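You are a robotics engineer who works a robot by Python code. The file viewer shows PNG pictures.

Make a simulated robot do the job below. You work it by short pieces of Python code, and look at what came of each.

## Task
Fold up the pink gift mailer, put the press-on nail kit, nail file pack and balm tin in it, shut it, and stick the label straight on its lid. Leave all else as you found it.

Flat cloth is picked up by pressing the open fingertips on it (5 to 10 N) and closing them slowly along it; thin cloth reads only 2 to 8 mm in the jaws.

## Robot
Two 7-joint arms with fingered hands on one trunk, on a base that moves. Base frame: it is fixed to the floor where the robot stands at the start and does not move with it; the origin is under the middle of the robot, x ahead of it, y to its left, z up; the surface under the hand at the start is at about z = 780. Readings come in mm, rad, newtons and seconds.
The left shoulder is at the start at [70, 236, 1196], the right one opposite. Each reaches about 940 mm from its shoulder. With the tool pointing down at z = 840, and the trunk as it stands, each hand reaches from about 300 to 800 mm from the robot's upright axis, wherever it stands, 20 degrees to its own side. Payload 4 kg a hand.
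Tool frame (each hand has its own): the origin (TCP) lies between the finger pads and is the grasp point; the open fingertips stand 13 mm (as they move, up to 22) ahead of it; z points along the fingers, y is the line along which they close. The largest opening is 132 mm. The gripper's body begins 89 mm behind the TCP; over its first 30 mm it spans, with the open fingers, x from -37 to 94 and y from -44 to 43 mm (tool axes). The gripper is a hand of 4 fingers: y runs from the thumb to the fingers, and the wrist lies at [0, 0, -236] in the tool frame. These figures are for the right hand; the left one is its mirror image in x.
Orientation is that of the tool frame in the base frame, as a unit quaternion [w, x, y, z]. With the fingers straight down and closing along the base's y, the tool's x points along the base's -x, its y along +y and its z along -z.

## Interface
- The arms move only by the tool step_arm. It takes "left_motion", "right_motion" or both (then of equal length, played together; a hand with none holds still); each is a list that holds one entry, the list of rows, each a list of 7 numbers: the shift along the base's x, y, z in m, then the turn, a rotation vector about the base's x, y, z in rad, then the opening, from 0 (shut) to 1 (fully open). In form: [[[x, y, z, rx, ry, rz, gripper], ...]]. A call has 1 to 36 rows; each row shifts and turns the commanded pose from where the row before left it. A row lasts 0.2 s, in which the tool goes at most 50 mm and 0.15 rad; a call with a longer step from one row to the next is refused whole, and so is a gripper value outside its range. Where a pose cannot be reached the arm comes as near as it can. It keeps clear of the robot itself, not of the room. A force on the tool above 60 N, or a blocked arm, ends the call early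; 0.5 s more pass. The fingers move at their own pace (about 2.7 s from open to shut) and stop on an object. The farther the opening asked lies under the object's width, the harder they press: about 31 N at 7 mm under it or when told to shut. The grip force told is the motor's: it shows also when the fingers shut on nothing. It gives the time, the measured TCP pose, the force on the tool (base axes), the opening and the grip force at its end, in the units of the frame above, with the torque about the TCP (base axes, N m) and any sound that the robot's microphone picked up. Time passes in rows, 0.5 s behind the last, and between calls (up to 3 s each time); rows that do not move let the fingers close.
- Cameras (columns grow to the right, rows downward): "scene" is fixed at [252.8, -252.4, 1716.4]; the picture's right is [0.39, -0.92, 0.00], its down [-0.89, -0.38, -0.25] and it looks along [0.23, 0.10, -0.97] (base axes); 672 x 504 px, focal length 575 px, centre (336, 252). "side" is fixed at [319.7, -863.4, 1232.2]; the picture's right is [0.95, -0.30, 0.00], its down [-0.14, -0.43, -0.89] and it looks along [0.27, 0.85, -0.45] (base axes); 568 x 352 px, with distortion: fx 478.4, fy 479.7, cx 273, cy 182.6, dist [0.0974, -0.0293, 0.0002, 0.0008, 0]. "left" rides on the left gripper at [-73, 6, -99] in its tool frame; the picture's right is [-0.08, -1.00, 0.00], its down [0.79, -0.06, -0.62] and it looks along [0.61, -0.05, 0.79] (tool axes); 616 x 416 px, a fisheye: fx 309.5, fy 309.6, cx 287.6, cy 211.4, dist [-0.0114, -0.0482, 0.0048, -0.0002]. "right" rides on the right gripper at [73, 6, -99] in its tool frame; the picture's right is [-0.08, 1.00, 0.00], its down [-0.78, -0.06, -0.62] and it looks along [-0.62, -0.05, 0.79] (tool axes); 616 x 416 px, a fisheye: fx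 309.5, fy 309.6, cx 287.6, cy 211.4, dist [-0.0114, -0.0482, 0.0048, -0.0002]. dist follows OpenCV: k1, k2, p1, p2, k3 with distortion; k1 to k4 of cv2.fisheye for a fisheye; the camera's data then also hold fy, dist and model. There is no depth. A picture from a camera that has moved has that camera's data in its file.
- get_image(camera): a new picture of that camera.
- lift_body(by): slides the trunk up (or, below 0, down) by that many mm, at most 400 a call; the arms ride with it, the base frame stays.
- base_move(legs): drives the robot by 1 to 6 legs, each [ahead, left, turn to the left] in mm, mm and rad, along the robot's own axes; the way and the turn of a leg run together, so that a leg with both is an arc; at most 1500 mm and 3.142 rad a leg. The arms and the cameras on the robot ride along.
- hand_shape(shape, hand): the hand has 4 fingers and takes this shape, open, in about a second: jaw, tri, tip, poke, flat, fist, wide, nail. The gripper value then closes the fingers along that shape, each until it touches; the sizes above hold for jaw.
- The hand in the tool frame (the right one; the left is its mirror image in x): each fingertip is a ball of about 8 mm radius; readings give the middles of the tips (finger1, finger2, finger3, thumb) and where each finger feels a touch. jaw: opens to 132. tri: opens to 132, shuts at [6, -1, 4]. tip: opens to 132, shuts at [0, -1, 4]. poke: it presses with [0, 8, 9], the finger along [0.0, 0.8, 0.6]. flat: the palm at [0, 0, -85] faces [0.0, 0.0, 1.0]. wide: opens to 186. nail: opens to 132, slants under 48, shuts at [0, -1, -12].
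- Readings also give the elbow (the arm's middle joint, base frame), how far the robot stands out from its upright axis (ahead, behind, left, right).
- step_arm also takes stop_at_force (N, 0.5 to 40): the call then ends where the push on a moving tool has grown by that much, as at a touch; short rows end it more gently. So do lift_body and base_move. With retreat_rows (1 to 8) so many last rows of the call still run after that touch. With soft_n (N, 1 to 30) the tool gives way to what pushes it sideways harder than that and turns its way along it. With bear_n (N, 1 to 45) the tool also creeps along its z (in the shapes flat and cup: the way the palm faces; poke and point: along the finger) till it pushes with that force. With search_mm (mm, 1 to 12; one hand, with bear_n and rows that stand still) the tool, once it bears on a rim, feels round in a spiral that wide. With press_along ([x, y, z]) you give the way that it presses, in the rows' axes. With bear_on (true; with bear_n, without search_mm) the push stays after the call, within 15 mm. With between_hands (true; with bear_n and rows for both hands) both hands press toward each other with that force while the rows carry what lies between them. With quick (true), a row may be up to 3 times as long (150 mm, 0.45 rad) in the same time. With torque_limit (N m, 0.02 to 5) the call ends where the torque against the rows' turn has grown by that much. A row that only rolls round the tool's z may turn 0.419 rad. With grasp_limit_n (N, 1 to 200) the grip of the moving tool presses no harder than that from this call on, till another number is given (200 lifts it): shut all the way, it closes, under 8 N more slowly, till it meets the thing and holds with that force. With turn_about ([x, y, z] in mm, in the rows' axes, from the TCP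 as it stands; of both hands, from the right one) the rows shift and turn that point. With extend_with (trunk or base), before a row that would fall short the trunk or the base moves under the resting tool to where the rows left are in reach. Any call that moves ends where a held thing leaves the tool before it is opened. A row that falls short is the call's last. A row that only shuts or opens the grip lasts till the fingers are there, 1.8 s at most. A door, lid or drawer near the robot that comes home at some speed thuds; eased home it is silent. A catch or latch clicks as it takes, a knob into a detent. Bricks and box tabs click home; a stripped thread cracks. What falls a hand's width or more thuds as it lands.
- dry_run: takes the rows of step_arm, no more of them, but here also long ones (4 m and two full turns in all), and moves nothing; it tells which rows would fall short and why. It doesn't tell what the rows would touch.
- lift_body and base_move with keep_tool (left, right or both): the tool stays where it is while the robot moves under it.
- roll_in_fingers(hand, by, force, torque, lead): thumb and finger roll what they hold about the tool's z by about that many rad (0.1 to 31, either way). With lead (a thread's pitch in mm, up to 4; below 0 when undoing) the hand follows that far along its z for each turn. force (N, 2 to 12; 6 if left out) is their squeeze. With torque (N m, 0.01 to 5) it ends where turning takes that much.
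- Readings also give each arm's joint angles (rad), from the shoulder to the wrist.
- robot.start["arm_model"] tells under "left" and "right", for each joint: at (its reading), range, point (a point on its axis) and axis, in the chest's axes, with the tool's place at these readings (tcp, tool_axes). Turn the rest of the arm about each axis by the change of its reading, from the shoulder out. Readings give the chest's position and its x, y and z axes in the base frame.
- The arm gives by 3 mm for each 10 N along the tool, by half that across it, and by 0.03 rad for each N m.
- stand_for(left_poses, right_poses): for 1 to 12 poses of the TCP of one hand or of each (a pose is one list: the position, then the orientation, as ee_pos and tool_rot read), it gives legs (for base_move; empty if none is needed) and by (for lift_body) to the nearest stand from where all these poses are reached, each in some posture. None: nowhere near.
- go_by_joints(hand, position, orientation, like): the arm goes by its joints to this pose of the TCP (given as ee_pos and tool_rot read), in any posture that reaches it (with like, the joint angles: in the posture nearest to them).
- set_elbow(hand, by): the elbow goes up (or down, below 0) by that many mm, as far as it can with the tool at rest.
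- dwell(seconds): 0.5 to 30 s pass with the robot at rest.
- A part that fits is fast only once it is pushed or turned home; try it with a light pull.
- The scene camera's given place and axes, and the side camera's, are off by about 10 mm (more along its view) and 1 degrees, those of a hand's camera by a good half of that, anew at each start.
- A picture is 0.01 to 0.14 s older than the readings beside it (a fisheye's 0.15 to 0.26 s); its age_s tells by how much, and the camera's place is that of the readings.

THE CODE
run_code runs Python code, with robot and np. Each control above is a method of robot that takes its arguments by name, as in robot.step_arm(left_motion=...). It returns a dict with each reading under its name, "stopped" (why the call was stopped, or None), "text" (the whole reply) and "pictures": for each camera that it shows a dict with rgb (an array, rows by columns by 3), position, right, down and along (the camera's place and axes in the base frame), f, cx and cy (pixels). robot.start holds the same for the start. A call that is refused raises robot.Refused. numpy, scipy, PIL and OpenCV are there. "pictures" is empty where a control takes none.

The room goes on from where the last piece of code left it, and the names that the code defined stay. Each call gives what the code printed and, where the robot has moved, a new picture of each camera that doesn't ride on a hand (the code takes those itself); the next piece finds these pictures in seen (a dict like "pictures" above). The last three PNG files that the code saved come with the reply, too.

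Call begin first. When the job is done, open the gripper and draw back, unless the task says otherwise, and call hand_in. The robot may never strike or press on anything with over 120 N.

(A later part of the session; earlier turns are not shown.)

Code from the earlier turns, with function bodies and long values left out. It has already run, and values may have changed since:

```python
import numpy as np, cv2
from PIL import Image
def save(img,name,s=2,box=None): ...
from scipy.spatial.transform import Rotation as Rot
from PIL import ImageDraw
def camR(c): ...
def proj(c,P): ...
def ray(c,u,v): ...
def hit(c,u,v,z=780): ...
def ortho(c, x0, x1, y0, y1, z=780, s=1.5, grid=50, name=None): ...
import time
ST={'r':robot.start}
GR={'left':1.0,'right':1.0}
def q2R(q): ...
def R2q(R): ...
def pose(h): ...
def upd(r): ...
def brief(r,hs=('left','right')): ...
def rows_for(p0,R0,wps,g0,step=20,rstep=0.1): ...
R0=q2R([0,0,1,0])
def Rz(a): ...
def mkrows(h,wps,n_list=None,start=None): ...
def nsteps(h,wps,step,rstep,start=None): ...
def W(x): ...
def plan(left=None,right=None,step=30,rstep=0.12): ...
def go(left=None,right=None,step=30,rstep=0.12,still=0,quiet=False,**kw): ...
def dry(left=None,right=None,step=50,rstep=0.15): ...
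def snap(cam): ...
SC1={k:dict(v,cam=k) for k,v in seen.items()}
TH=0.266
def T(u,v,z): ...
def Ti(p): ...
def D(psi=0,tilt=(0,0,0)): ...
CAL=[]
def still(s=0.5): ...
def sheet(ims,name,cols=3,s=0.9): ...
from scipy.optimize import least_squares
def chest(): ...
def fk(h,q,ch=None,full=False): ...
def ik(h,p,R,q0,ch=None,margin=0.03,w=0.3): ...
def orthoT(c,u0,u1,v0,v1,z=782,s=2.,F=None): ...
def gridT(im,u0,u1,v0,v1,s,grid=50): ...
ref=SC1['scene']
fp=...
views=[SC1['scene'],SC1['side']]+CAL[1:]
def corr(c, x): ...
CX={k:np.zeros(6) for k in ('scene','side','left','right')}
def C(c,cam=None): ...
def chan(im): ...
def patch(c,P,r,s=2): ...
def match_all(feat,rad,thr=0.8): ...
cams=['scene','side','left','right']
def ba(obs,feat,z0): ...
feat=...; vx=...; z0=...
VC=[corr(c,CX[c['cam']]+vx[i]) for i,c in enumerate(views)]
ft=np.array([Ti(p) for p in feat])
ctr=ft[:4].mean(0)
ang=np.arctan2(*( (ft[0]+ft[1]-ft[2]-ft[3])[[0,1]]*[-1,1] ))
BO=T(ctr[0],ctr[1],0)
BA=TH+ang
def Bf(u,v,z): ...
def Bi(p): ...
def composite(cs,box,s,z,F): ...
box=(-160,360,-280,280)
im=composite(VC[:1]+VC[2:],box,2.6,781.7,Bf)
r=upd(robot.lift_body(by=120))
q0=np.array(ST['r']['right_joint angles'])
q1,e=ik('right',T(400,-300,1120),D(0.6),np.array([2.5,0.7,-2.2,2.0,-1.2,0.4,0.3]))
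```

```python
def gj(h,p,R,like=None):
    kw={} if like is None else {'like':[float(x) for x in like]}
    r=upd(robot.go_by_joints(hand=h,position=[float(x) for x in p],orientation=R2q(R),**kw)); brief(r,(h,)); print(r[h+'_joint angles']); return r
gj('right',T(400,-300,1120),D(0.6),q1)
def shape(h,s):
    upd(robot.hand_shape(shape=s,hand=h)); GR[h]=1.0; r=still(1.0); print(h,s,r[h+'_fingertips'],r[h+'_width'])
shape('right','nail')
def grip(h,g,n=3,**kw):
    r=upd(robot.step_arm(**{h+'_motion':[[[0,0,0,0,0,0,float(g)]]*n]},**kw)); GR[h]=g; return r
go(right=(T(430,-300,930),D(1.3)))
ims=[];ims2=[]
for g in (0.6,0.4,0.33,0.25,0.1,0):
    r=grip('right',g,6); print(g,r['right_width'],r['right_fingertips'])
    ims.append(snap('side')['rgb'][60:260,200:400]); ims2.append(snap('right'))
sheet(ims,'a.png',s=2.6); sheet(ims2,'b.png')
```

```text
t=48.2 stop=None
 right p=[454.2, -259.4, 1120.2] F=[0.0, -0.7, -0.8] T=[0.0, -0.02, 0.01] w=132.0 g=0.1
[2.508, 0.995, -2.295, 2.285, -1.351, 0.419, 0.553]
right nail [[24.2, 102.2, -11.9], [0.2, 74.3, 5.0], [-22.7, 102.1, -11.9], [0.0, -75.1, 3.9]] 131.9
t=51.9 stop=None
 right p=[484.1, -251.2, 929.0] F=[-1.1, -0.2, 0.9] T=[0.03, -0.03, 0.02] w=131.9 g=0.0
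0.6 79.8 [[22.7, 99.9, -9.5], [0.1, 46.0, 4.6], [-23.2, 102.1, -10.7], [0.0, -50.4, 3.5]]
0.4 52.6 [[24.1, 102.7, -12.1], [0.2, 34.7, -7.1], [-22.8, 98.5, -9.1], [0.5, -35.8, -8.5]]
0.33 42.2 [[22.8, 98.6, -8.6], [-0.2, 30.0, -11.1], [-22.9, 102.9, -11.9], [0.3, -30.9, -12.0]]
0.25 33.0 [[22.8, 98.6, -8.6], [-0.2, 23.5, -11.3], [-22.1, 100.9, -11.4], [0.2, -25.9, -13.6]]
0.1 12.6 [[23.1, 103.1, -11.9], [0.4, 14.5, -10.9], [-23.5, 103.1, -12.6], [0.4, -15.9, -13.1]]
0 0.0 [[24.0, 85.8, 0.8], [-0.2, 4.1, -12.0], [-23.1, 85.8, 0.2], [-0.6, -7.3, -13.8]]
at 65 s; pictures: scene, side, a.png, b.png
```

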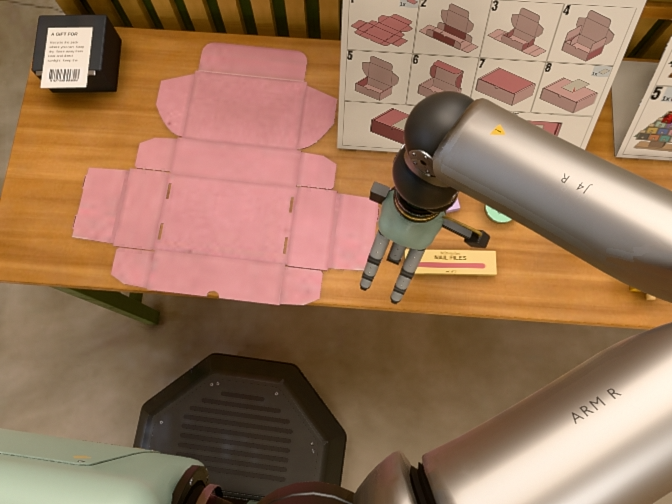

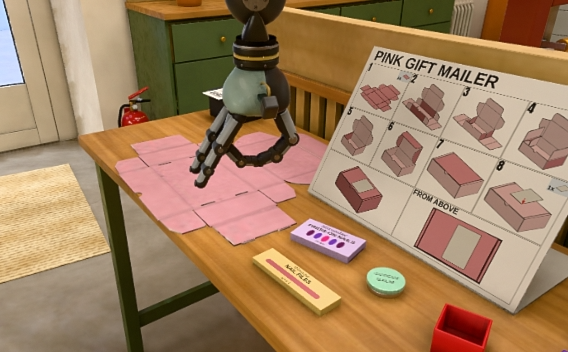

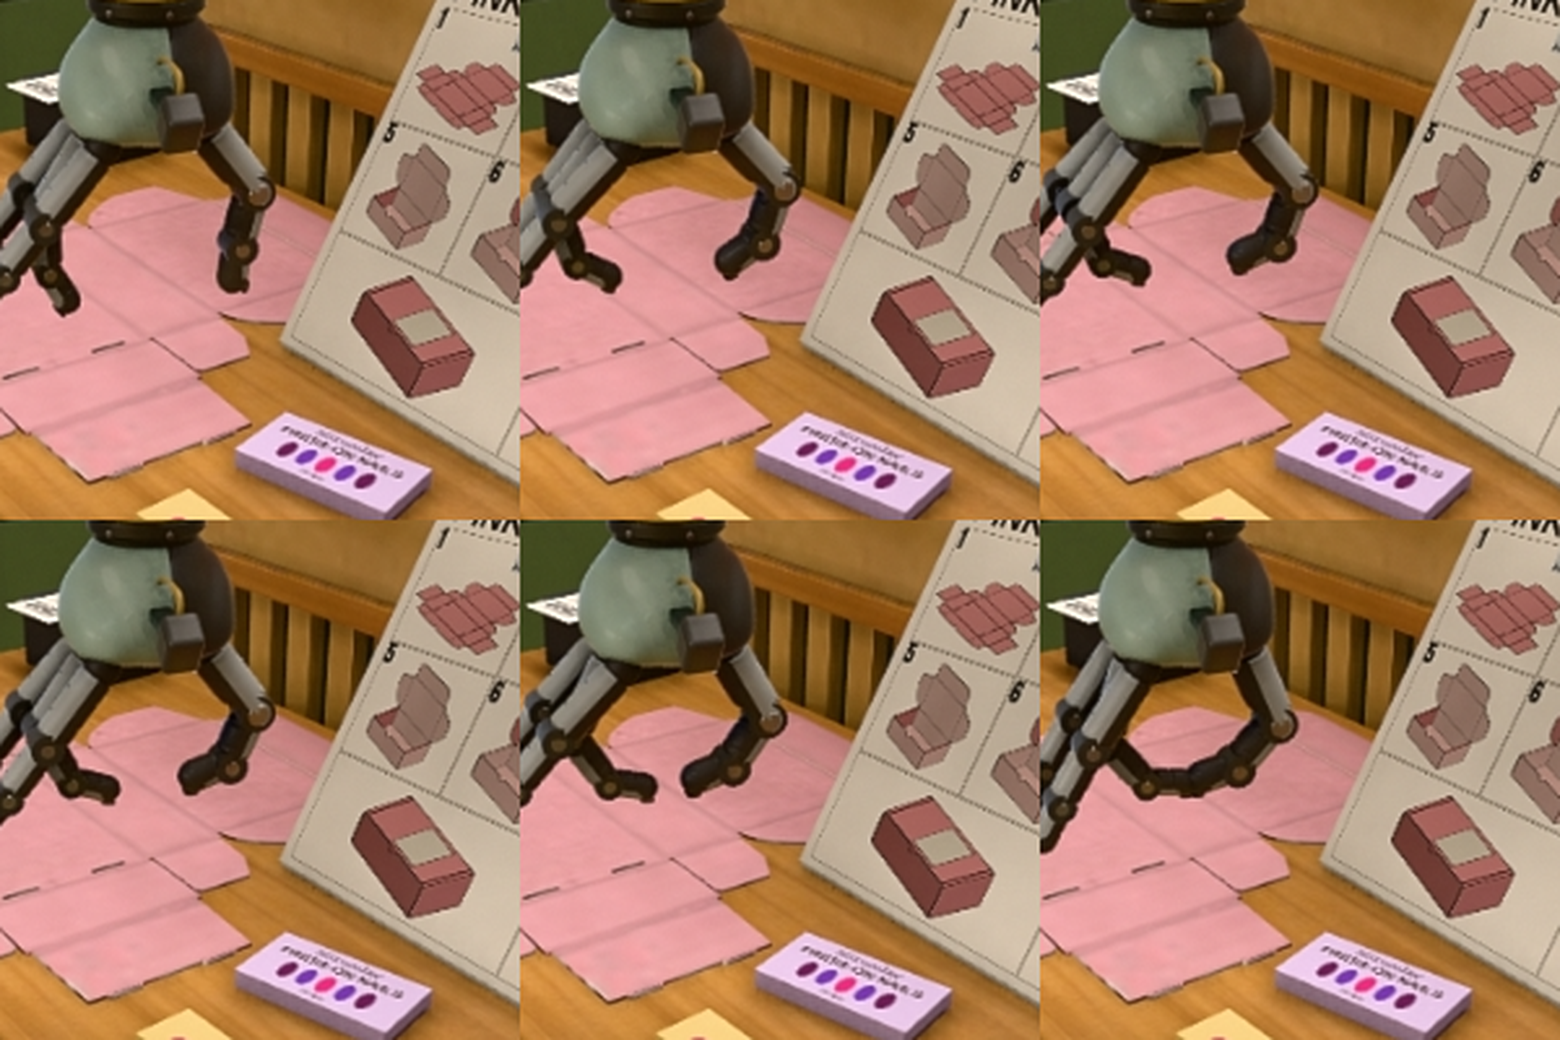

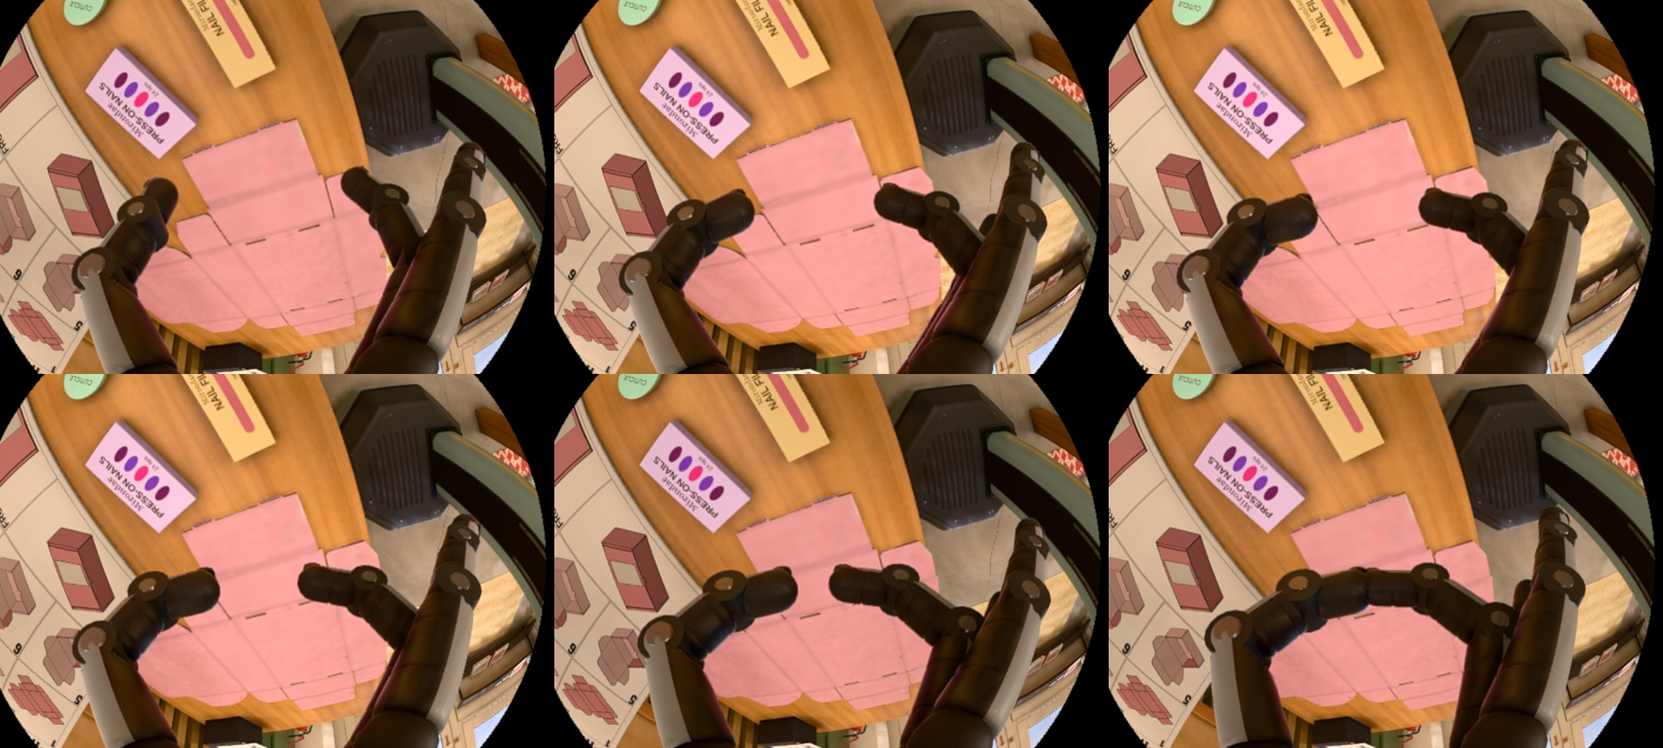

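```python
def toolview(c,h,x=0,s=2.2,yr=(-125,125),zr=(-190,35),pr=None):
    p,R=pr or pose(h)
    F=lambda a,b,cc: p+R.apply([cc,b,-a])
    box=(-zr[1],-zr[0],yr[0],yr[1])
    return gridT(orthoT(c,*box,z=x,s=s,F=F),*box,s,grid=20)
# face the side camera
pp=T(420,-300,900); dv=np.array([319.7,-863.4,0])-pp; psi=np.arctan2(-dv[1],-dv[0])-TH; print(psi)
xt=np.array([319.7,-863.4,1232])-pp; xt/=np.linalg.norm(xt); print(xt)
Rf=D(psi); Rf=Rot.from_rotvec(Rf.apply([0,1,0])*0.35)*Rf; print(Rf.apply([1,0,0]))
go(right=(pp,Rf,1))
PROF={}
for sh,g in [('nail',0.25),('poke',1),('flat',1),('jaw',1),('jaw',0.5),('jaw',0.15),('jaw',0),('tip',0),('wide',1)]:
    if ST['r']['right_shape']!=sh: shape('right',sh)
    if sh not in('poke','flat','wide'): grip('right',g,8)
    r=still(1.0); print(sh,g,r['right_fingertips'])
    PROF[sh,g]=toolview(C(snap('side')),'right')
k=list(PROF); sheet([PROF[i] for i in k[:6]],'a.png',s=1); sheet([PROF[i] for i in k[6:]],'b.png',s=1)
```

```text
1.0566517506746258
[-0.21717689 -0.85716513  0.46701406]
[-0.23071538 -0.91059953  0.34289781]
t=66.9 stop=None
 right p=[475.0, -253.6, 901.0] F=[0.6, 0.4, 0.9] T=[0.01, -0.03, 0.05] w=131.6 g=0.1
nail 0.25 [[23.0, 101.5, -10.6], [0.8, 24.2, -12.0], [-23.8, 100.7, -10.6], [-0.4, -26.0, -11.6]]
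right poke [[23.3, 11.0, -32.7], [-0.3, 10.9, -32.9], [-23.4, 11.2, -33.0], [-1.2, 0.8, 3.3]] 0.0
poke 1 [[23.3, 11.0, -32.7], [-0.3, 10.9, -32.9], [-23.4, 11.2, -33.0], [-1.2, 0.8, 3.3]]
right flat [[23.0, 8.7, 14.2], [-0.2, 33.1, 16.1], [-22.7, 9.4, 13.9], [-0.1, 21.3, 1.0]] 126.3
flat 1 [[23.0, 8.7, 14.2], [-0.2, 33.1, 16.1], [-22.7, 9.4, 13.9], [-0.1, 22.7, 1.1]]
right jaw [[23.7, 74.0, 4.6], [0.4, 73.1, 6.0], [-23.4, 74.8, 5.6], [0.2, -75.8, 2.7]] 132.0
jaw 1 [[23.7, 74.0, 4.6], [0.4, 73.1, 6.0], [-23.4, 74.8, 5.6], [0.2, -75.8, 2.7]]
jaw 0.5 [[23.7, 41.1, 5.4], [0.1, 41.2, 5.4], [-22.5, 41.3, 5.0], [0.5, -42.9, 4.0]]
jaw 0.15 [[22.8, 18.0, 5.5], [0.1, 17.5, 4.8], [-22.9, 18.0, 5.4], [-0.1, -19.5, 3.0]]
jaw 0 [[23.4, -2.7, 1.2], [0.2, 10.0, 8.1], [-22.8, -2.4, 2.0], [-0.3, 0.3, 0.6]]
right tip [[22.7, 102.5, -11.9], [0.1, 74.1, 4.6], [-23.2, 102.9, -12.0], [-0.3, -75.9, 4.4]] 131.7
tip 0 [[23.4, 83.3, 2.0], [0.9, 4.1, 5.5], [-23.1, 78.4, 4.1], [0.4, -7.5, 2.5]]
right wide [[22.7, 103.5, -12.7], [0.0, 101.3, -13.5], [-23.2, 101.7, -12.3], [-0.3, -102.1, -15.8]] 185.7
wide 1 [[22.7, 103.5, -12.7], [0.0, 101.3, -13.5], [-23.2, 101.7, -12.3], [-0.3, -102.1, -15.8]]
at 108 s; pictures: scene, side, a.png, b.png
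```

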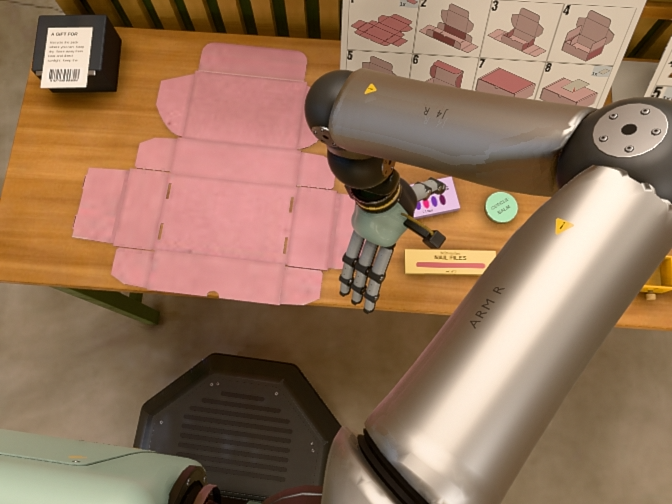

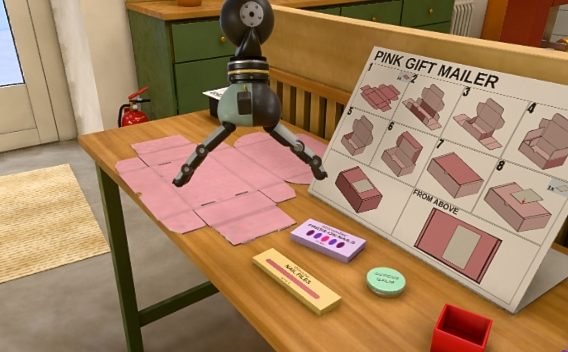

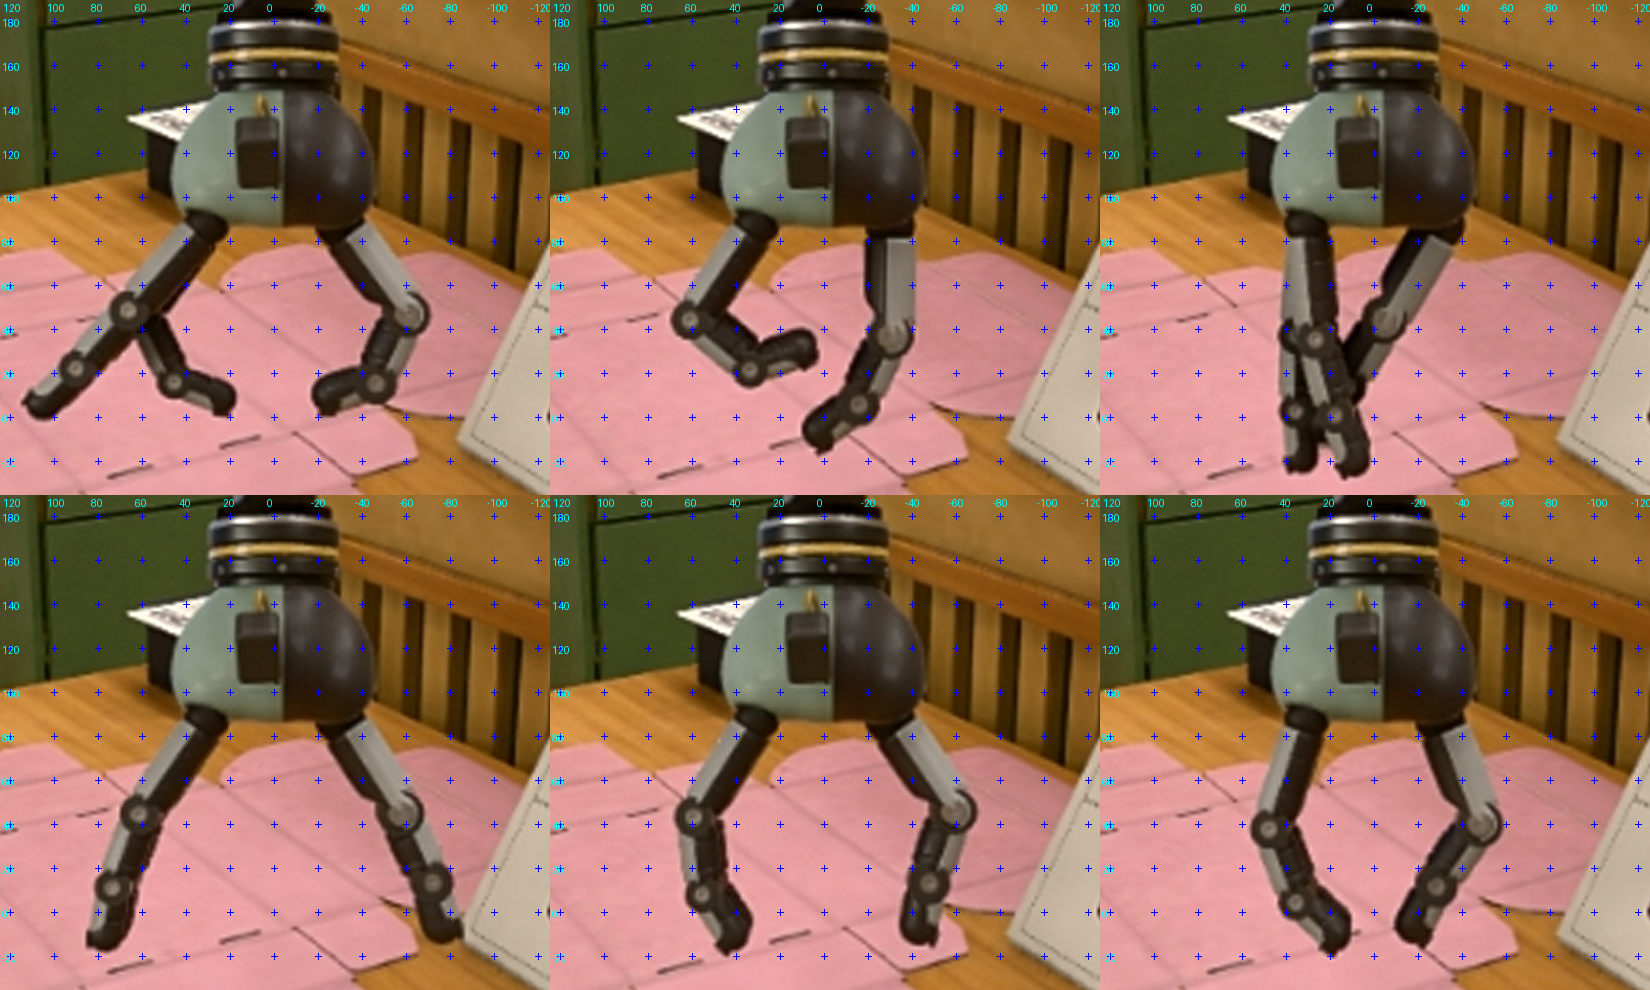

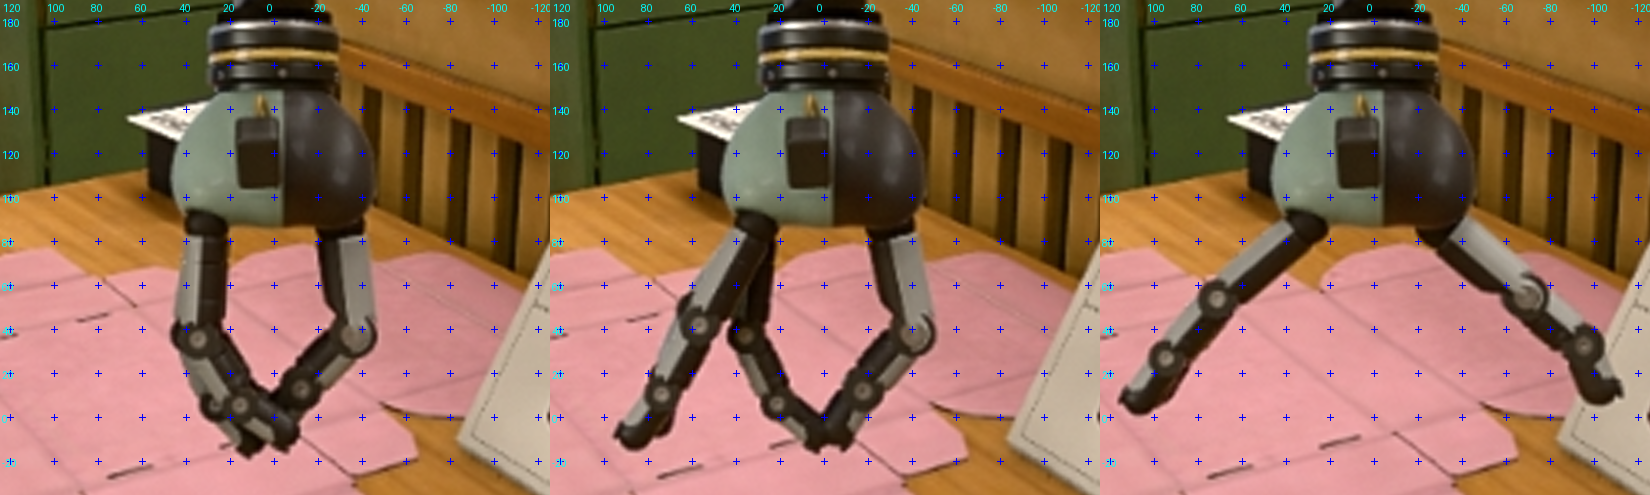

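```python
ZT=780.0; ZM=780.9   # table, mid plane of the board
# panels: name:(parent, hinge point, hinge axis (fold up positive), outline in flat coordinates)
PAN={}
PAN['base']=(None,None,None,[(-68,-113),(68,-113),(68,113),(-68,113)])
PAN['F']=('base',(-68,0),(0,1),[(-68,-111),(-68,111),(-137,111),(-137,-111)])
PAN['B']=('base',(68,0),(0,-1),[(68,-111),(68,111),(138.5,111),(138.5,-111)])
PAN['lid']=('B',(138.5,0),(0,-1),[(138.5,-102.5),(138.5,102.5),(273,102.5),(273,-102.5)])
PAN['tuck']=('lid',(273,0),(0,-1),[(273,-98),(273,98),(318,98),(330,92),(335,80),(335,-80),(330,-92),(318,-98)])
for n,s in (('L',1),('R',-1)):
    PAN['F'+n]=('F',(0,111*s),(s,0),[(-72,111*s),(-72,175*s),(-119,175*s),(-133,150*s),(-135.5,111*s)])
    PAN['B'+n]=('B',(0,111*s),(s,0),[(72,111*s),(72,175*s),(119,175*s),(133,150*s),(135.5,111*s)])
    PAN['W'+n]=('lid',(0,102.5*s),(s,0),[(140,102.5*s),(145,121*s),(160,138*s),(197,161.5*s),(246,161.5*s),(266,102.5*s)])
    PAN['O'+n]=('base',(0,113*s),(s,0),[(-70.5,113*s),(70.5,113*s),(70.5,182*s),(-70.5,182*s)])
    PAN['S'+n]=('O'+n,(0,182*s),(s,0),[(-66,182*s),(66,182*s),(66,188.5*s),(-66,188.5*s)])
    PAN['I'+n]=('S'+n,(0,188.5*s),(s,0),[(-66,188.5*s),(66,188.5*s),(63.5,255*s),(-63.5,255*s)])
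BX={'x':BO[0],'y':BO[1],'a':BA}; ANG={k:0. for k in PAN}
def Bf(u,v,z,b=None): b=b or BX; return np.array([b['x'],b['y'],0])+Rz(b['a']).apply([u,v,z])
def Bi(p,b=None): b=b or BX; return Rz(-b['a']).apply(np.asarray(p,float)-[b['x'],b['y'],0])
def DB(psi=0,tilt=(0,0,0)): return Rz(BX['a'])*Rot.from_rotvec(tilt)*Rz(psi)*R0
def ptf(ang=None,b=None):
    ang=ang or ANG; b=b or BX; out={}
    for k,(par,hp,ax,ol) in PAN.items():
        if par is None: out[k]=(Rz(b['a']).as_matrix(),np.array([b['x'],b['y'],ZM])); continue
        Rp,tp=out[par]; hp3=np.array([*hp,0.]); Rl=cv2.Rodrigues(np.array([*ax,0.])*np.radians(ang[k]))[0]
        out[k]=(Rp@Rl,tp+Rp@(hp3-Rl@hp3))
    return out
def polys(ang=None,b=None):
    tf=ptf(ang,b); return {k:np.c_[np.array(PAN[k][3],float),np.zeros(len(PAN[k][3]))]@tf[k][0].T+tf[k][1] for k in PAN}
def overlay(c,box=None,s=3,ang=None,b=None,only=None,col=(0,255,0),extra=None):
    im=Image.fromarray(c['rgb']); box=box or (0,0,im.width,im.height)
    im=im.crop(box); im=im.resize((int(im.width*s),int(im.height*s)),Image.BICUBIC); d=ImageDraw.Draw(im)
    for k,Pp in polys(ang,b).items():
        if only is not None and k not in only: continue
        for a,bb in zip(Pp,np.roll(Pp,-1,0)):
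            n=max(2,int(np.linalg.norm(bb-a)/4)); uv=(proj(c,a+(bb-a)*np.linspace(0,1,n)[:,None])+.5-box[:2])*s
            for x,y in uv:
                if abs(x)<5e3 and abs(y)<5e3: d.rectangle([x-.5,y-.5,x+.5,y+.5],fill=col)
    if extra is not None:
        for x,y in (proj(c,extra)+.5-box[:2])*s: d.ellipse([x-3,y-3,x+3,y+3],outline=(0,255,255))
    return np.asarray(im)
fb=(28,-88); tb=(-30,-88)
HS={'nail':([fb,(66,-49),(90,-22),(102,-11)],[fb,(61,-46),(45,-16),(24,-12)],[tb,(-62,-47),(-46,-16),(-26,-12)]),
 'poke':([fb,(61,-45),(34,-22),(11,-33)],)*2+([tb,(-30,-37),(-15,-6),(1,3.3)],),
 'flat':([fb,(23,-35),(13,-3),(9,14)],[fb,(33,-37),(32,-3),(33,16)],[tb,(-10,-43),(8,-13),(22,1)]),
 'jaw1':([fb,(60,-45),(72,-12),(74,5)],)*2+([tb,(-59,-45),(-72,-14),(-76,3)],),
 'jaw.5':([fb,(58,-44),(54,-9),(41,5)],)*2+([tb,(-60,-46),(-47,-13),(-43,4)],),
 'jaw.15':([fb,(46,-38),(34,-5),(18,5)],)*2+([tb,(-49,-40),(-28,-12),(-19,3)],),
 'jaw0':([fb,(34,-36),(15,-6),(-2.5,1.5)],[fb,(37,-38),(26,-6),(10,8)],[tb,(-37,-38),(-12,-14),(0,.6)]),
 'tip0':([fb,(56,-42),(73,-11),(81,3)],[fb,(36,-37),(21,-7),(4,5.5)],[tb,(-41,-38),(-17,-12),(-7.5,2.5)]),
 'tip1':([fb,(66,-49),(90,-22),(102,-11)],[fb,(60,-45),(72,-12),(74,5)],[tb,(-59,-45),(-72,-14),(-76,3)]),
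 'wide':([fb,(70,-54),(93,-27),(102,-12)],)*2+([tb,(-70,-55),(-95,-33),(-102,-15)],)}
def spheres(h,sh):
    o,m,t=HS[sh]; out=[]; names=[]; sx=1 if h=='right' else -1
    for nm,x,ch,rs in (('f1',23,o,(10,10,9,8)),('f2',0,m,(10,10,9,8)),('f3',-23,o,(10,10,9,8)),('th',0,t,(11.5,11,9.5,8))):
        for i in range(3):
            for a in np.linspace(0,1,7 if i==0 else 5)[(1 if i else 0):]:
                y,z=np.array(ch[i])*(1-a)+np.array(ch[i+1])*a; out.append([x*sx,y,z,rs[i]*(1-a)+rs[i+1]*a]); names.append(nm+'.%d'%(i+1))
    for x in(-14,14):
        for y in(-20,20): out.append([x,y,-110,25]); names.append('palm')
    for z,rr in((-125,36),(-160,31),(-185,33),(-210,36),(-236,42),(-270,42),(-310,48)): out.append([0,0,z,rr]); names.append('wrist')
    for x,z,rr in((45,-120,10),(60,-118,10),(80,-106,17)): out.append([x*sx,6,z,rr]); names.append('cam')
    out.append([-50*sx,0,-125,20]); names.append('pod')
    return np.array(out,float),names
def hworld(h,sh,p,R):
    S,n=spheres(h,sh); return np.c_[p+R.apply(S[:,:3]),S[:,3]],n
def pdist(Pts,k,tf):
    Rm,t=tf[k]; q=(Pts[:,:3]-t)@Rm; ol=np.array(PAN[k][3],float)
    a=ol; e=np.roll(ol,-1,0)-ol; w=q[:,None,:2]-a[None]
    tt=np.clip((w*e).sum(2)/(e*e).sum(1),0,1); dd=np.linalg.norm(w-tt[...,None]*e,axis=2).min(1)
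    cr=e[None,:,0]*w[...,1]-e[None,:,1]*w[...,0]; ins=(cr>=0).all(1)|(cr<=0).all(1); dd[ins]=0
    return np.hypot(dd,q[:,2])-Pts[:,3]-0.9
def clear(h,sh,p,R,ang=None,lim=12,pr=True):
    S,n=hworld(h,sh,p,R); tf=ptf(ang); out={}
    for k in PAN:
        d=pdist(S,k,tf); i=d.argmin()
        if d[i]<lim: out[k]=(round(float(d[i]),1),n[i])
    d=S[:,2]-S[:,3]-ZT; i=d.argmin()
    if d[i]<lim: out['tbl']=(round(float(d[i]),1),n[i])
    if pr: print(out)
    return out
def hh(shl,pl,Rl,shr,pr_,Rr):
    A,na=hworld('left',shl,pl,Rl); Bq,nb=hworld('right',shr,pr_,Rr)
    d=np.linalg.norm(A[:,None,:3]-Bq[None,:,:3],axis=2)-A[:,None,3]-Bq[None,:,3]; i,j=np.unravel_index(d.argmin(),d.shape)
    return round(float(d[i,j]),1),na[i],nb[j]
save(overlay(C(SC1['scene']),(50,20,420,320),3),'a.png',1)
save(overlay(C(SC1['side']),(90,110,330,260),5),'b.png',1)
```

```text
at 108 s; pictures: a.png, b.png
```

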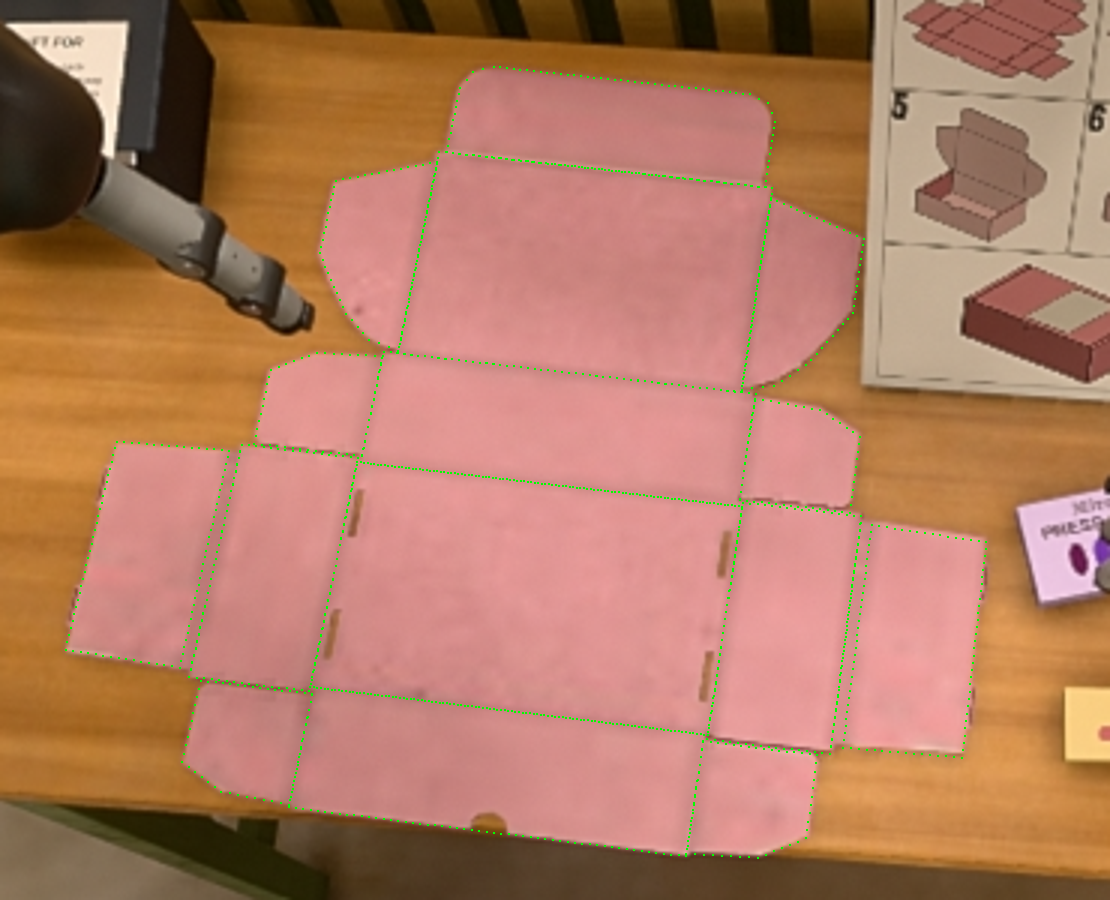

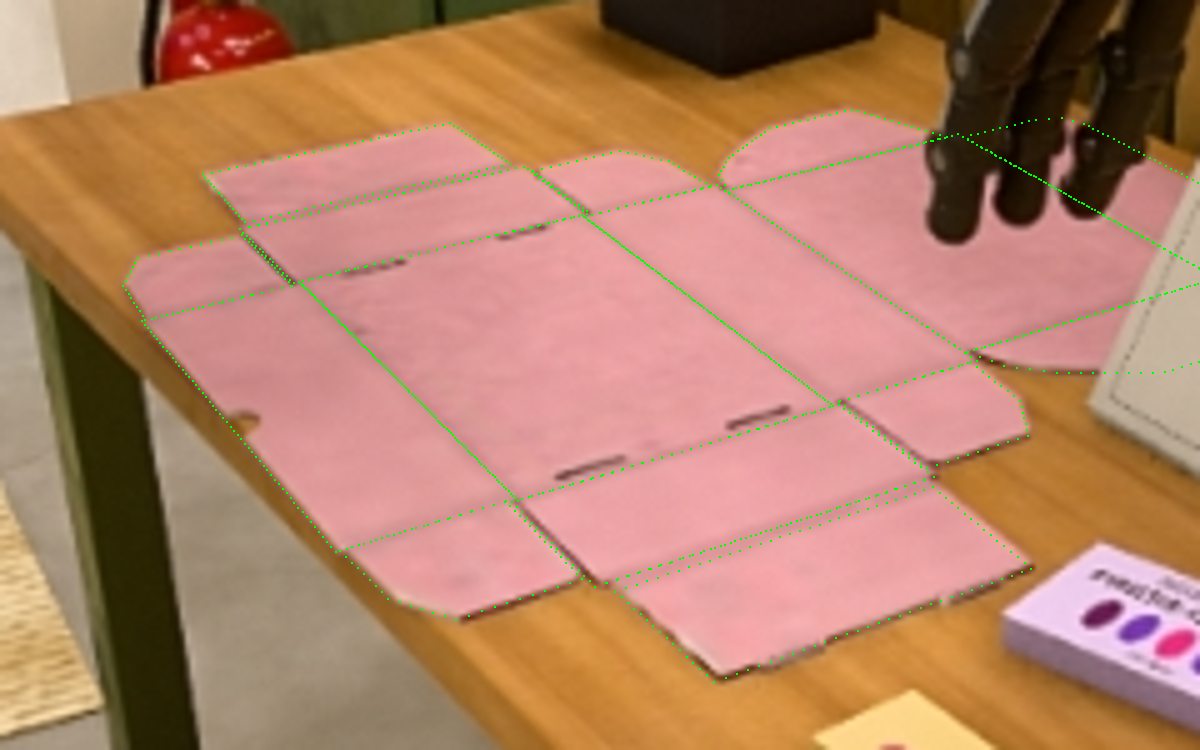

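```python
go(right=(T(380,-330,930),D(0.8)),quiet=True)
shape('right','flat')
go(left=[(Bf(0,150,1020),DB(1.57)),(Bf(15,0,900),DB(0)),(Bf(15,0,810),DB(0))])
r=go(left=(Bf(15,0,785),DB(0)),step=2,stop_at_force=3); print(r['left_fingertips'],Bi(pose('left')[0]))
print(r['text'])
```

```text
right flat [[23.0, 9.9, 14.2], [-0.5, 31.7, 15.7], [-22.5, 10.0, 14.3], [0.3, 20.0, 2.6]] 126.2
t=117.4 stop=None
 left p=[453.3, 41.2, 809.2] F=[-0.4, 0.4, 0.1] T=[-0.02, 0.0, 0.03] w=131.7 g=0.2
t=119.9 stop=stopped in row 10 (left hand): the force on the tool changed by as much as was asked; the commanded pose now lies on the row's line, as far along as the tool got
 left p=[454.2, 40.3, 796.1] F=[-0.9, -0.5, 1.7] T=[0.05, -0.01, -0.02] w=131.8 g=0.0
  | left_touch: [[-22.8, 74.2, 11.7], [0.0, 74.0, 11.4], [22.5, 73.9, 13.7], [0.6, -75.8, 12.0]]
  | stopped in row 10 (left hand): the force on the tool changed by as much as was asked; the commanded pose now lies on the row's line, as far along as the tool got
[[-22.7, 73.3, 5.0], [0.6, 73.5, 4.7], [22.9, 73.5, 5.1], [0.5, -76.1, 3.2]] [ 14.27522111  -1.44399607 796.1       ]
time: 119.9
left_ee_pos: [454.2, 40.3, 796.1]
left_tool_rot: [-0.002, -0.134, 0.991, -0.001]
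left_force: [-0.9, -0.5, 1.7]
left_ft_torque: [0.05, -0.01, -0.02]
left_width: 131.8
left_gripper_force: 0.0
left_shape: jaw
left_fingertips: [[-22.7, 73.3, 5.0], [0.6, 73.5, 4.7], [22.9, 73.5, 5.1], [0.5, -76.1, 3.2]]
left_touch: [[-22.8, 74.2, 11.7], [0.0, 74.0, 11.4], [22.5, 73.9, 13.7], [0.6, -75.8, 12.0]]
left_joint angles: [1.539, -0.005, -2.239, 1.457, -0.902, 0.04, -1.651]
left_elbow: [339.3, 232.5, 1285.7]
right_ee_pos: [444.1, -294.9, 929.1]
right_tool_rot: [-0.002, -0.508, 0.861, 0.002]
right_force: [0.1, -0.2, 0.0]
right_ft_torque: [0.0, 0.02, 0.0]
right_width: 126.2
right_gripper_force: 0.1
right_shape: flat
right_fingertips: [[23.0, 9.9, 14.2], [-0.5, 31.7, 15.7], [-22.5, 10.0, 14.3], [0.3, 20.0, 2.6]]
right_joint angles: [1.918, 1.154, -2.257, 2.234, -1.196, -0.108, 0.208]
right_elbow: [355.7, -541.0, 1349.7]
left joints allow a turn about the tool's z of: [1.571, -5.061]
trunk travel left (down, up): [-796.0, 144.0]
robot x, y, heading: [-10.0, -75.0, 0.266]
stands out: [579.0, 288.0, 304.0, 625.0]
chest position: [-5.5, -76.0, 1313.1]
chest axes: [[0.9655, 0.2604, -0.0033], [-0.2604, 0.9655, 0.0016], [0.0036, -0.0007, 1.0]]
stopped in row 10 (left hand): the force on the tool changed by as much as was asked; the commanded pose now lies on the row's line, as far along as the tool got
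at 120 s; pictures: scene, side
```

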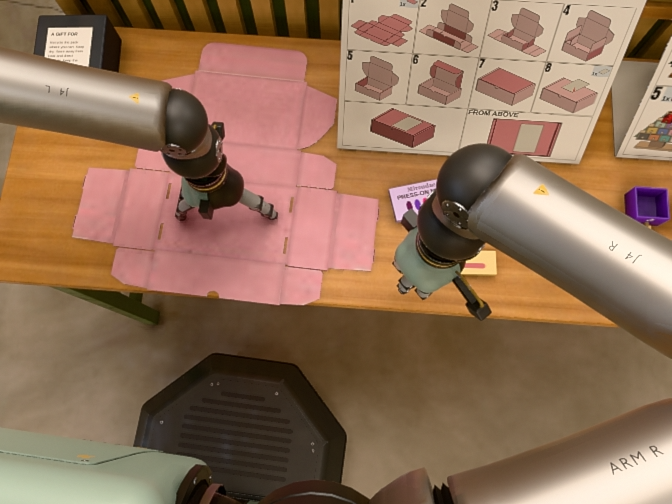

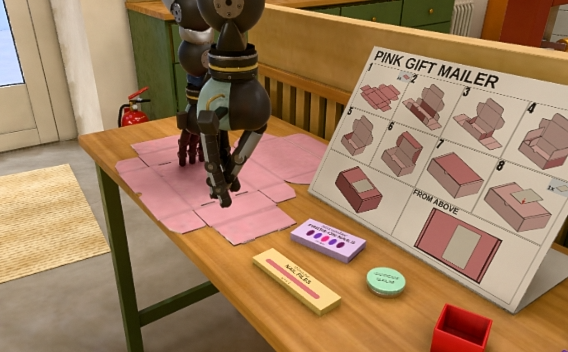

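```python
def rel(h,d,n,w=(0,0,0),g=None,still=0,pre=0,quiet=False,F=None,**kw):
    Rb=Rz(BX['a']) if F is None else F
    d=Rb.apply(d)/1000/n; w=Rb.apply(w)/n; g=GR[h] if g is None else g
    z=[0,0,0,0,0,0,float(g)]
    r=upd(robot.step_arm(**{h+'_motion':[[z]*pre+[[*map(float,d),*map(float,w),float(g)]]*n+[z]*still]},**kw)); GR[h]=g
    if not quiet or r['stopped']: brief(r,(h,)); print('   B:',Bi(pose(h)[0]).round(1))
    return r
p0=pose('left')[0]
r=rel('left',(-32,40,0),14,pre=4,still=2,bear_n=6,bear_on=True)
print(Rz(-BX['a']).apply(pose('left')[0]-p0))
d=pose('left')[0]-p0; BX0=dict(BX); BX['x']+=d[0]; BX['y']+=d[1]
def look(cams=('scene','side'),s=(3,5),name='a.png',ov=True,hands=()):
    ims=[]
    for cm in cams:
        c=C(snap(cm)); LAST[cm]=c
        box={'scene':(20,20,420,340),'side':(70,20,350,270)}.get(cm); sc={'scene':2.2,'side':2.8}.get(cm,1.43)
        ims.append(overlay(c,box,sc,only=None if ov else ()))
    sheet(ims,name,cols=2,s=1)
LAST={}
look(('scene','side','left','right'))
```

```text
t=124.4 stop=None
 left p=[413.5, 70.1, 796.2] F=[0.6, -1.7, 7.2] T=[0.17, 0.01, -0.04] w=131.5 g=0.0
  | left_mean force: [1.79, -1.53, 6.22]
  | left_still pressing with: 6
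  | left_touch: [[-23.1, 74.0, 12.6], [-0.3, 74.7, 12.2], [23.3, 74.5, 12.2], [0.4, -75.2, 12.6]]
  | right_mean force: [-0.29, 0.15, -0.06]
   B: [-16.9  38.2 796.2]
[-31.14152771  39.68293401   0.1       ]
at 124 s; pictures: scene, side, a.png
```

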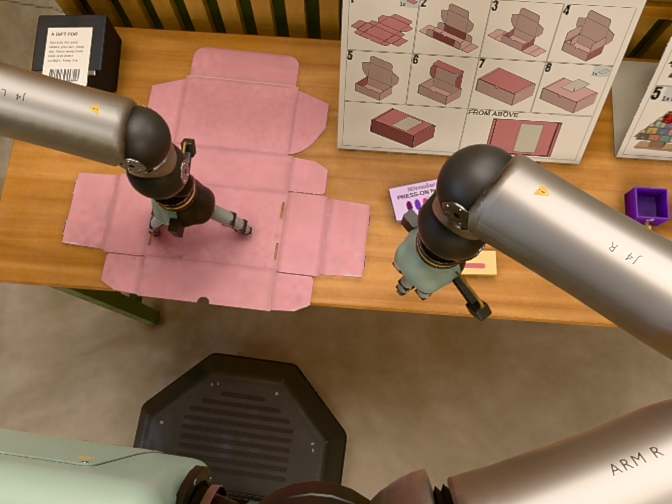

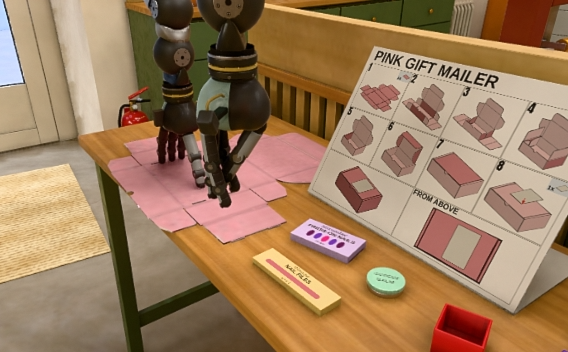

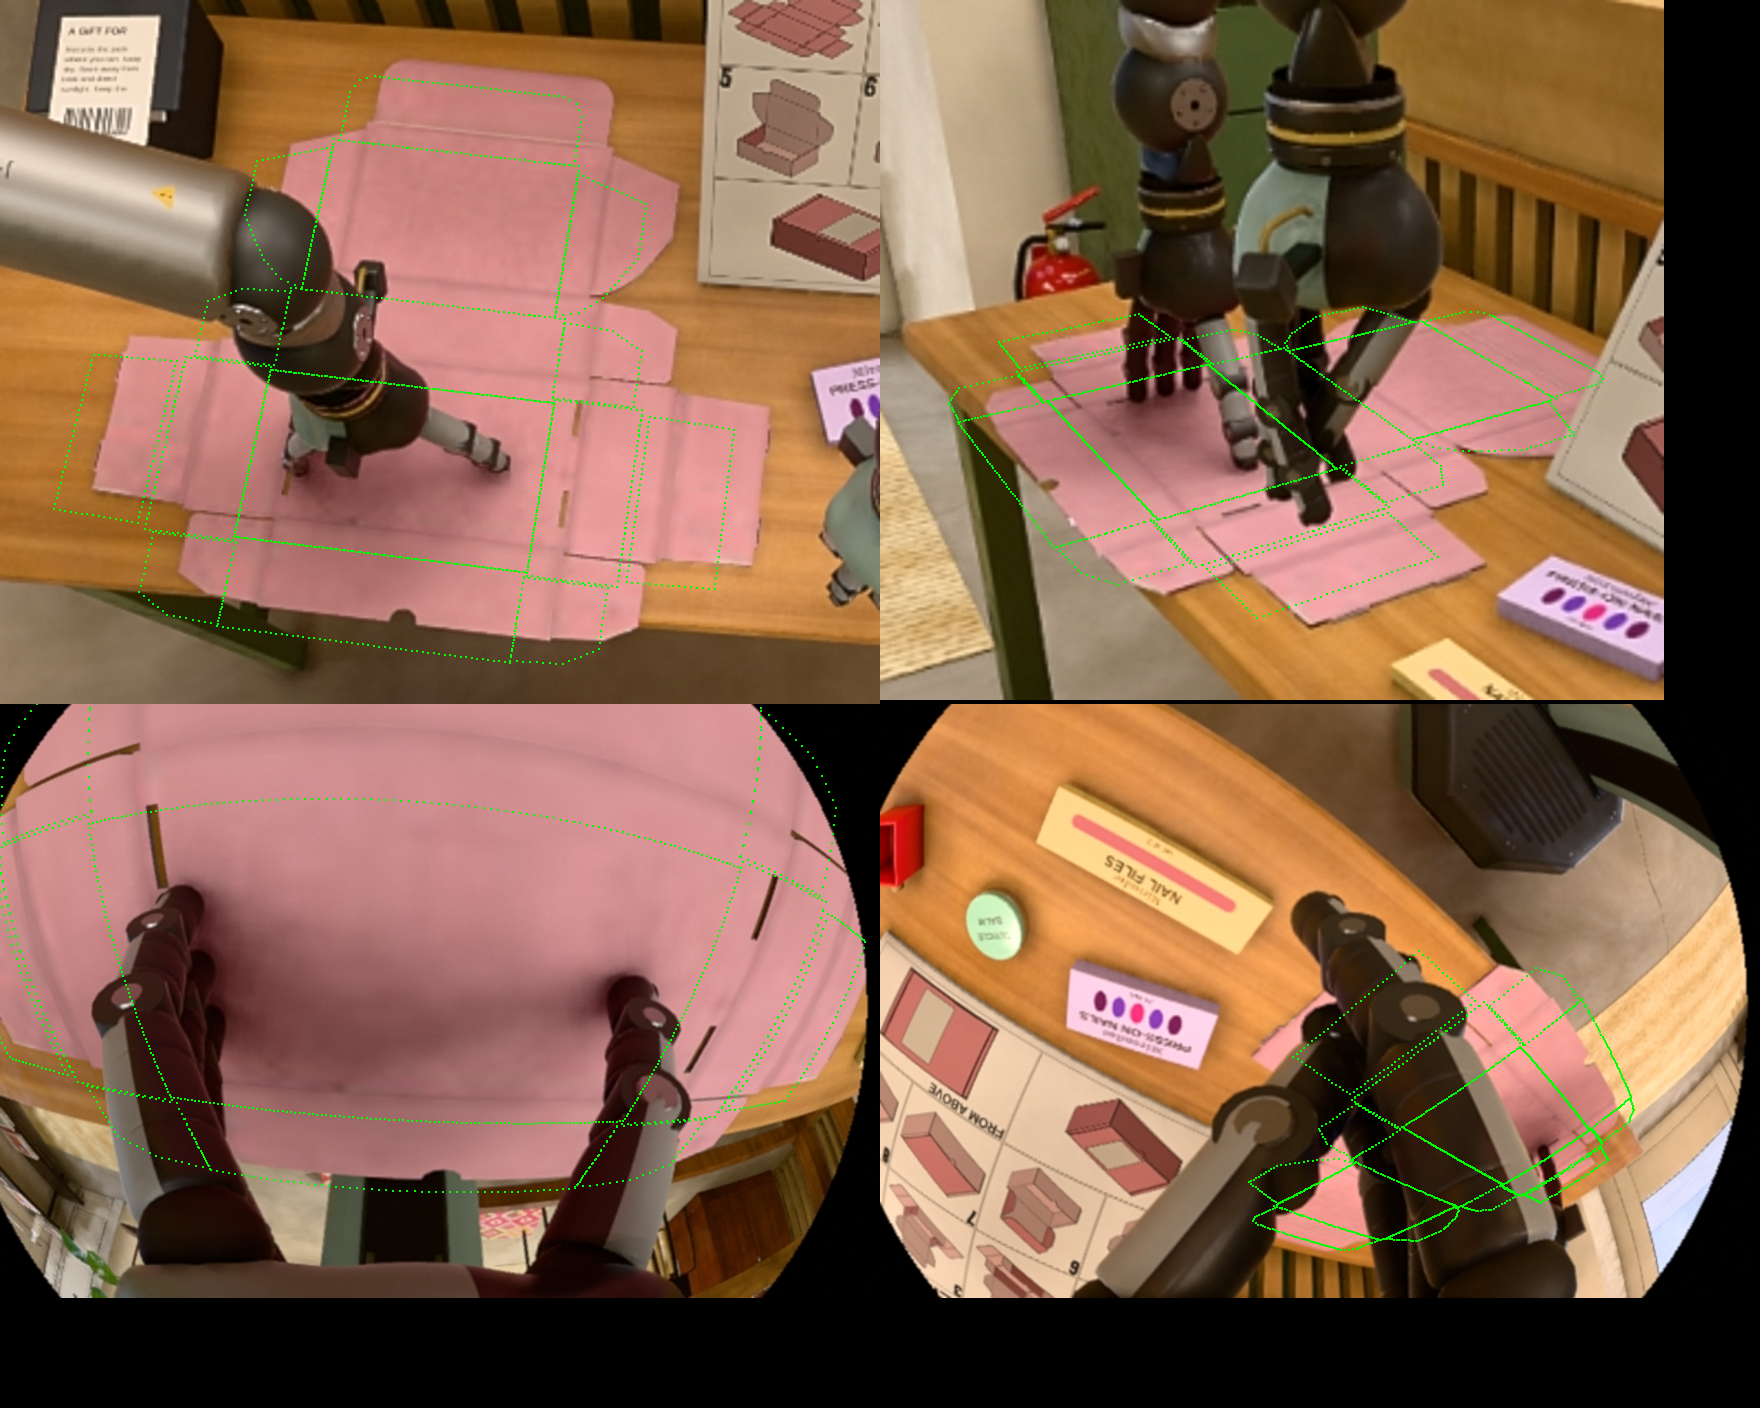

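```python
from scipy.optimize import minimize
def pinkness(c):
    f=cv2.GaussianBlur(c['rgb'].astype(np.float32),(0,0),0.5)+2; R_,G_,B_=f[...,0],f[...,1],f[...,2]
    bg=B_/G_; rg=R_/G_
    pink=np.clip((bg-0.72)/0.14,0,1)*np.clip((rg-1.2)/0.1,0,1)*np.clip((R_-70)/20,0,1)*np.clip((2.3-rg)/.3,0,1)*np.clip((1.25-bg)/.1,0,1)
    wood=np.clip((0.76-bg)/0.14,0,1)*np.clip((R_-60)/20,0,1)
    return pink,wood
def sil(c,ang,b,ss=3,roi=None):
    H,Wd=c['rgb'].shape[:2]; x0,y0,x1,y1=roi or (0,0,Wd,H); m=np.zeros(((y1-y0)*ss,(x1-x0)*ss),np.uint8)
    for k,Pp in polys(ang,b).items():
        if c.get('model')=='fisheye':
            Pp=np.concatenate([a+(bb-a)*np.linspace(0,1,8,endpoint=False)[:,None] for a,bb in zip(Pp,np.roll(Pp,-1,0))])
        uv=proj(c,Pp+[0,0,0.4]); uv=uv[np.abs(uv).max(1)<3e3]
        if len(uv)>2: cv2.fillPoly(m,[np.round(((uv+.5-[x0,y0])*ss-.5)*16).astype(np.int32)],255,cv2.LINE_8,4)
    return cv2.resize(m,(x1-x0,y1-y0),interpolation=cv2.INTER_AREA).astype(np.float32)/255
def fit(keys=(),cams=('scene','side'),pos=True,apply=True,span=1.0):
    data=[]
    for cm in cams:
        c=LAST[cm]; roi={'scene':(10,0,420,345),'side':(70,30,330,270)}.get(cm); p,w=pinkness(c)
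        if roi: p=p[roi[1]:roi[3],roi[0]:roi[2]]; w=w[roi[1]:roi[3],roi[0]:roi[2]]
        data.append((c,roi,p-w-0.05,1. if roi else 0.15))
    def un(x):
        b=dict(BX); a=dict(ANG); i=0
        if pos: b['x']+=x[0]; b['y']+=x[1]; b['a']+=x[2]/150; i=3
        for k,v in zip(keys,x[i:]): a[k]+=v
        return a,b
    def f(x):
        a,b=un(x); return -sum(wt*(sil(c,a,b,3 if roi else 1,roi)*sc).sum() for c,roi,sc,wt in data)
    n=3*pos+len(keys); x=np.zeros(n); fx=f(x)
    for st in np.array([8,4,2,1,0.5,0.25])*span:
        for it in range(12):
            imp=False
            for i in range(n):
                for sg in(1,-1):
                    y=x.copy(); y[i]+=sg*st; fy=f(y)
                    if fy<fx-1e-3: x,fx,imp=y,fy,True; break
            if not imp: break
    a,b=un(x); print('fit d',x.round(1),{k:round(a[k],1) for k in keys},'pose in B0',Bi([b['x'],b['y'],0],BX0)[:2].round(1),round(np.degrees(b['a']-BX0['a']),2))
    if apply: BX.update(b); ANG.update(a)
def show(cams=('scene','side'),name='a.png',ov=True):
    ims=[]
    for cm in cams:
        box={'scene':(20,0,420,330),'side':(70,20,350,270)}.get(cm); sc={'scene':2.2,'side':2.9}.get(cm,1.43)
        ims.append(overlay(LAST[cm],box,sc,only=None if ov else ()))
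    sheet(ims,name,cols=2,s=1)
def grab(cams=('scene','side')):
    for cm in cams: LAST[cm]=C(snap(cm))
t=time.time(); fit(); print(time.time()-t); show()
```

```text
fit d [ 25.8 -20.    1. ] {} pose in B0 [-11.7  13.5] 0.38
0.49133777618408203
at 124 s; pictures: a.png
```

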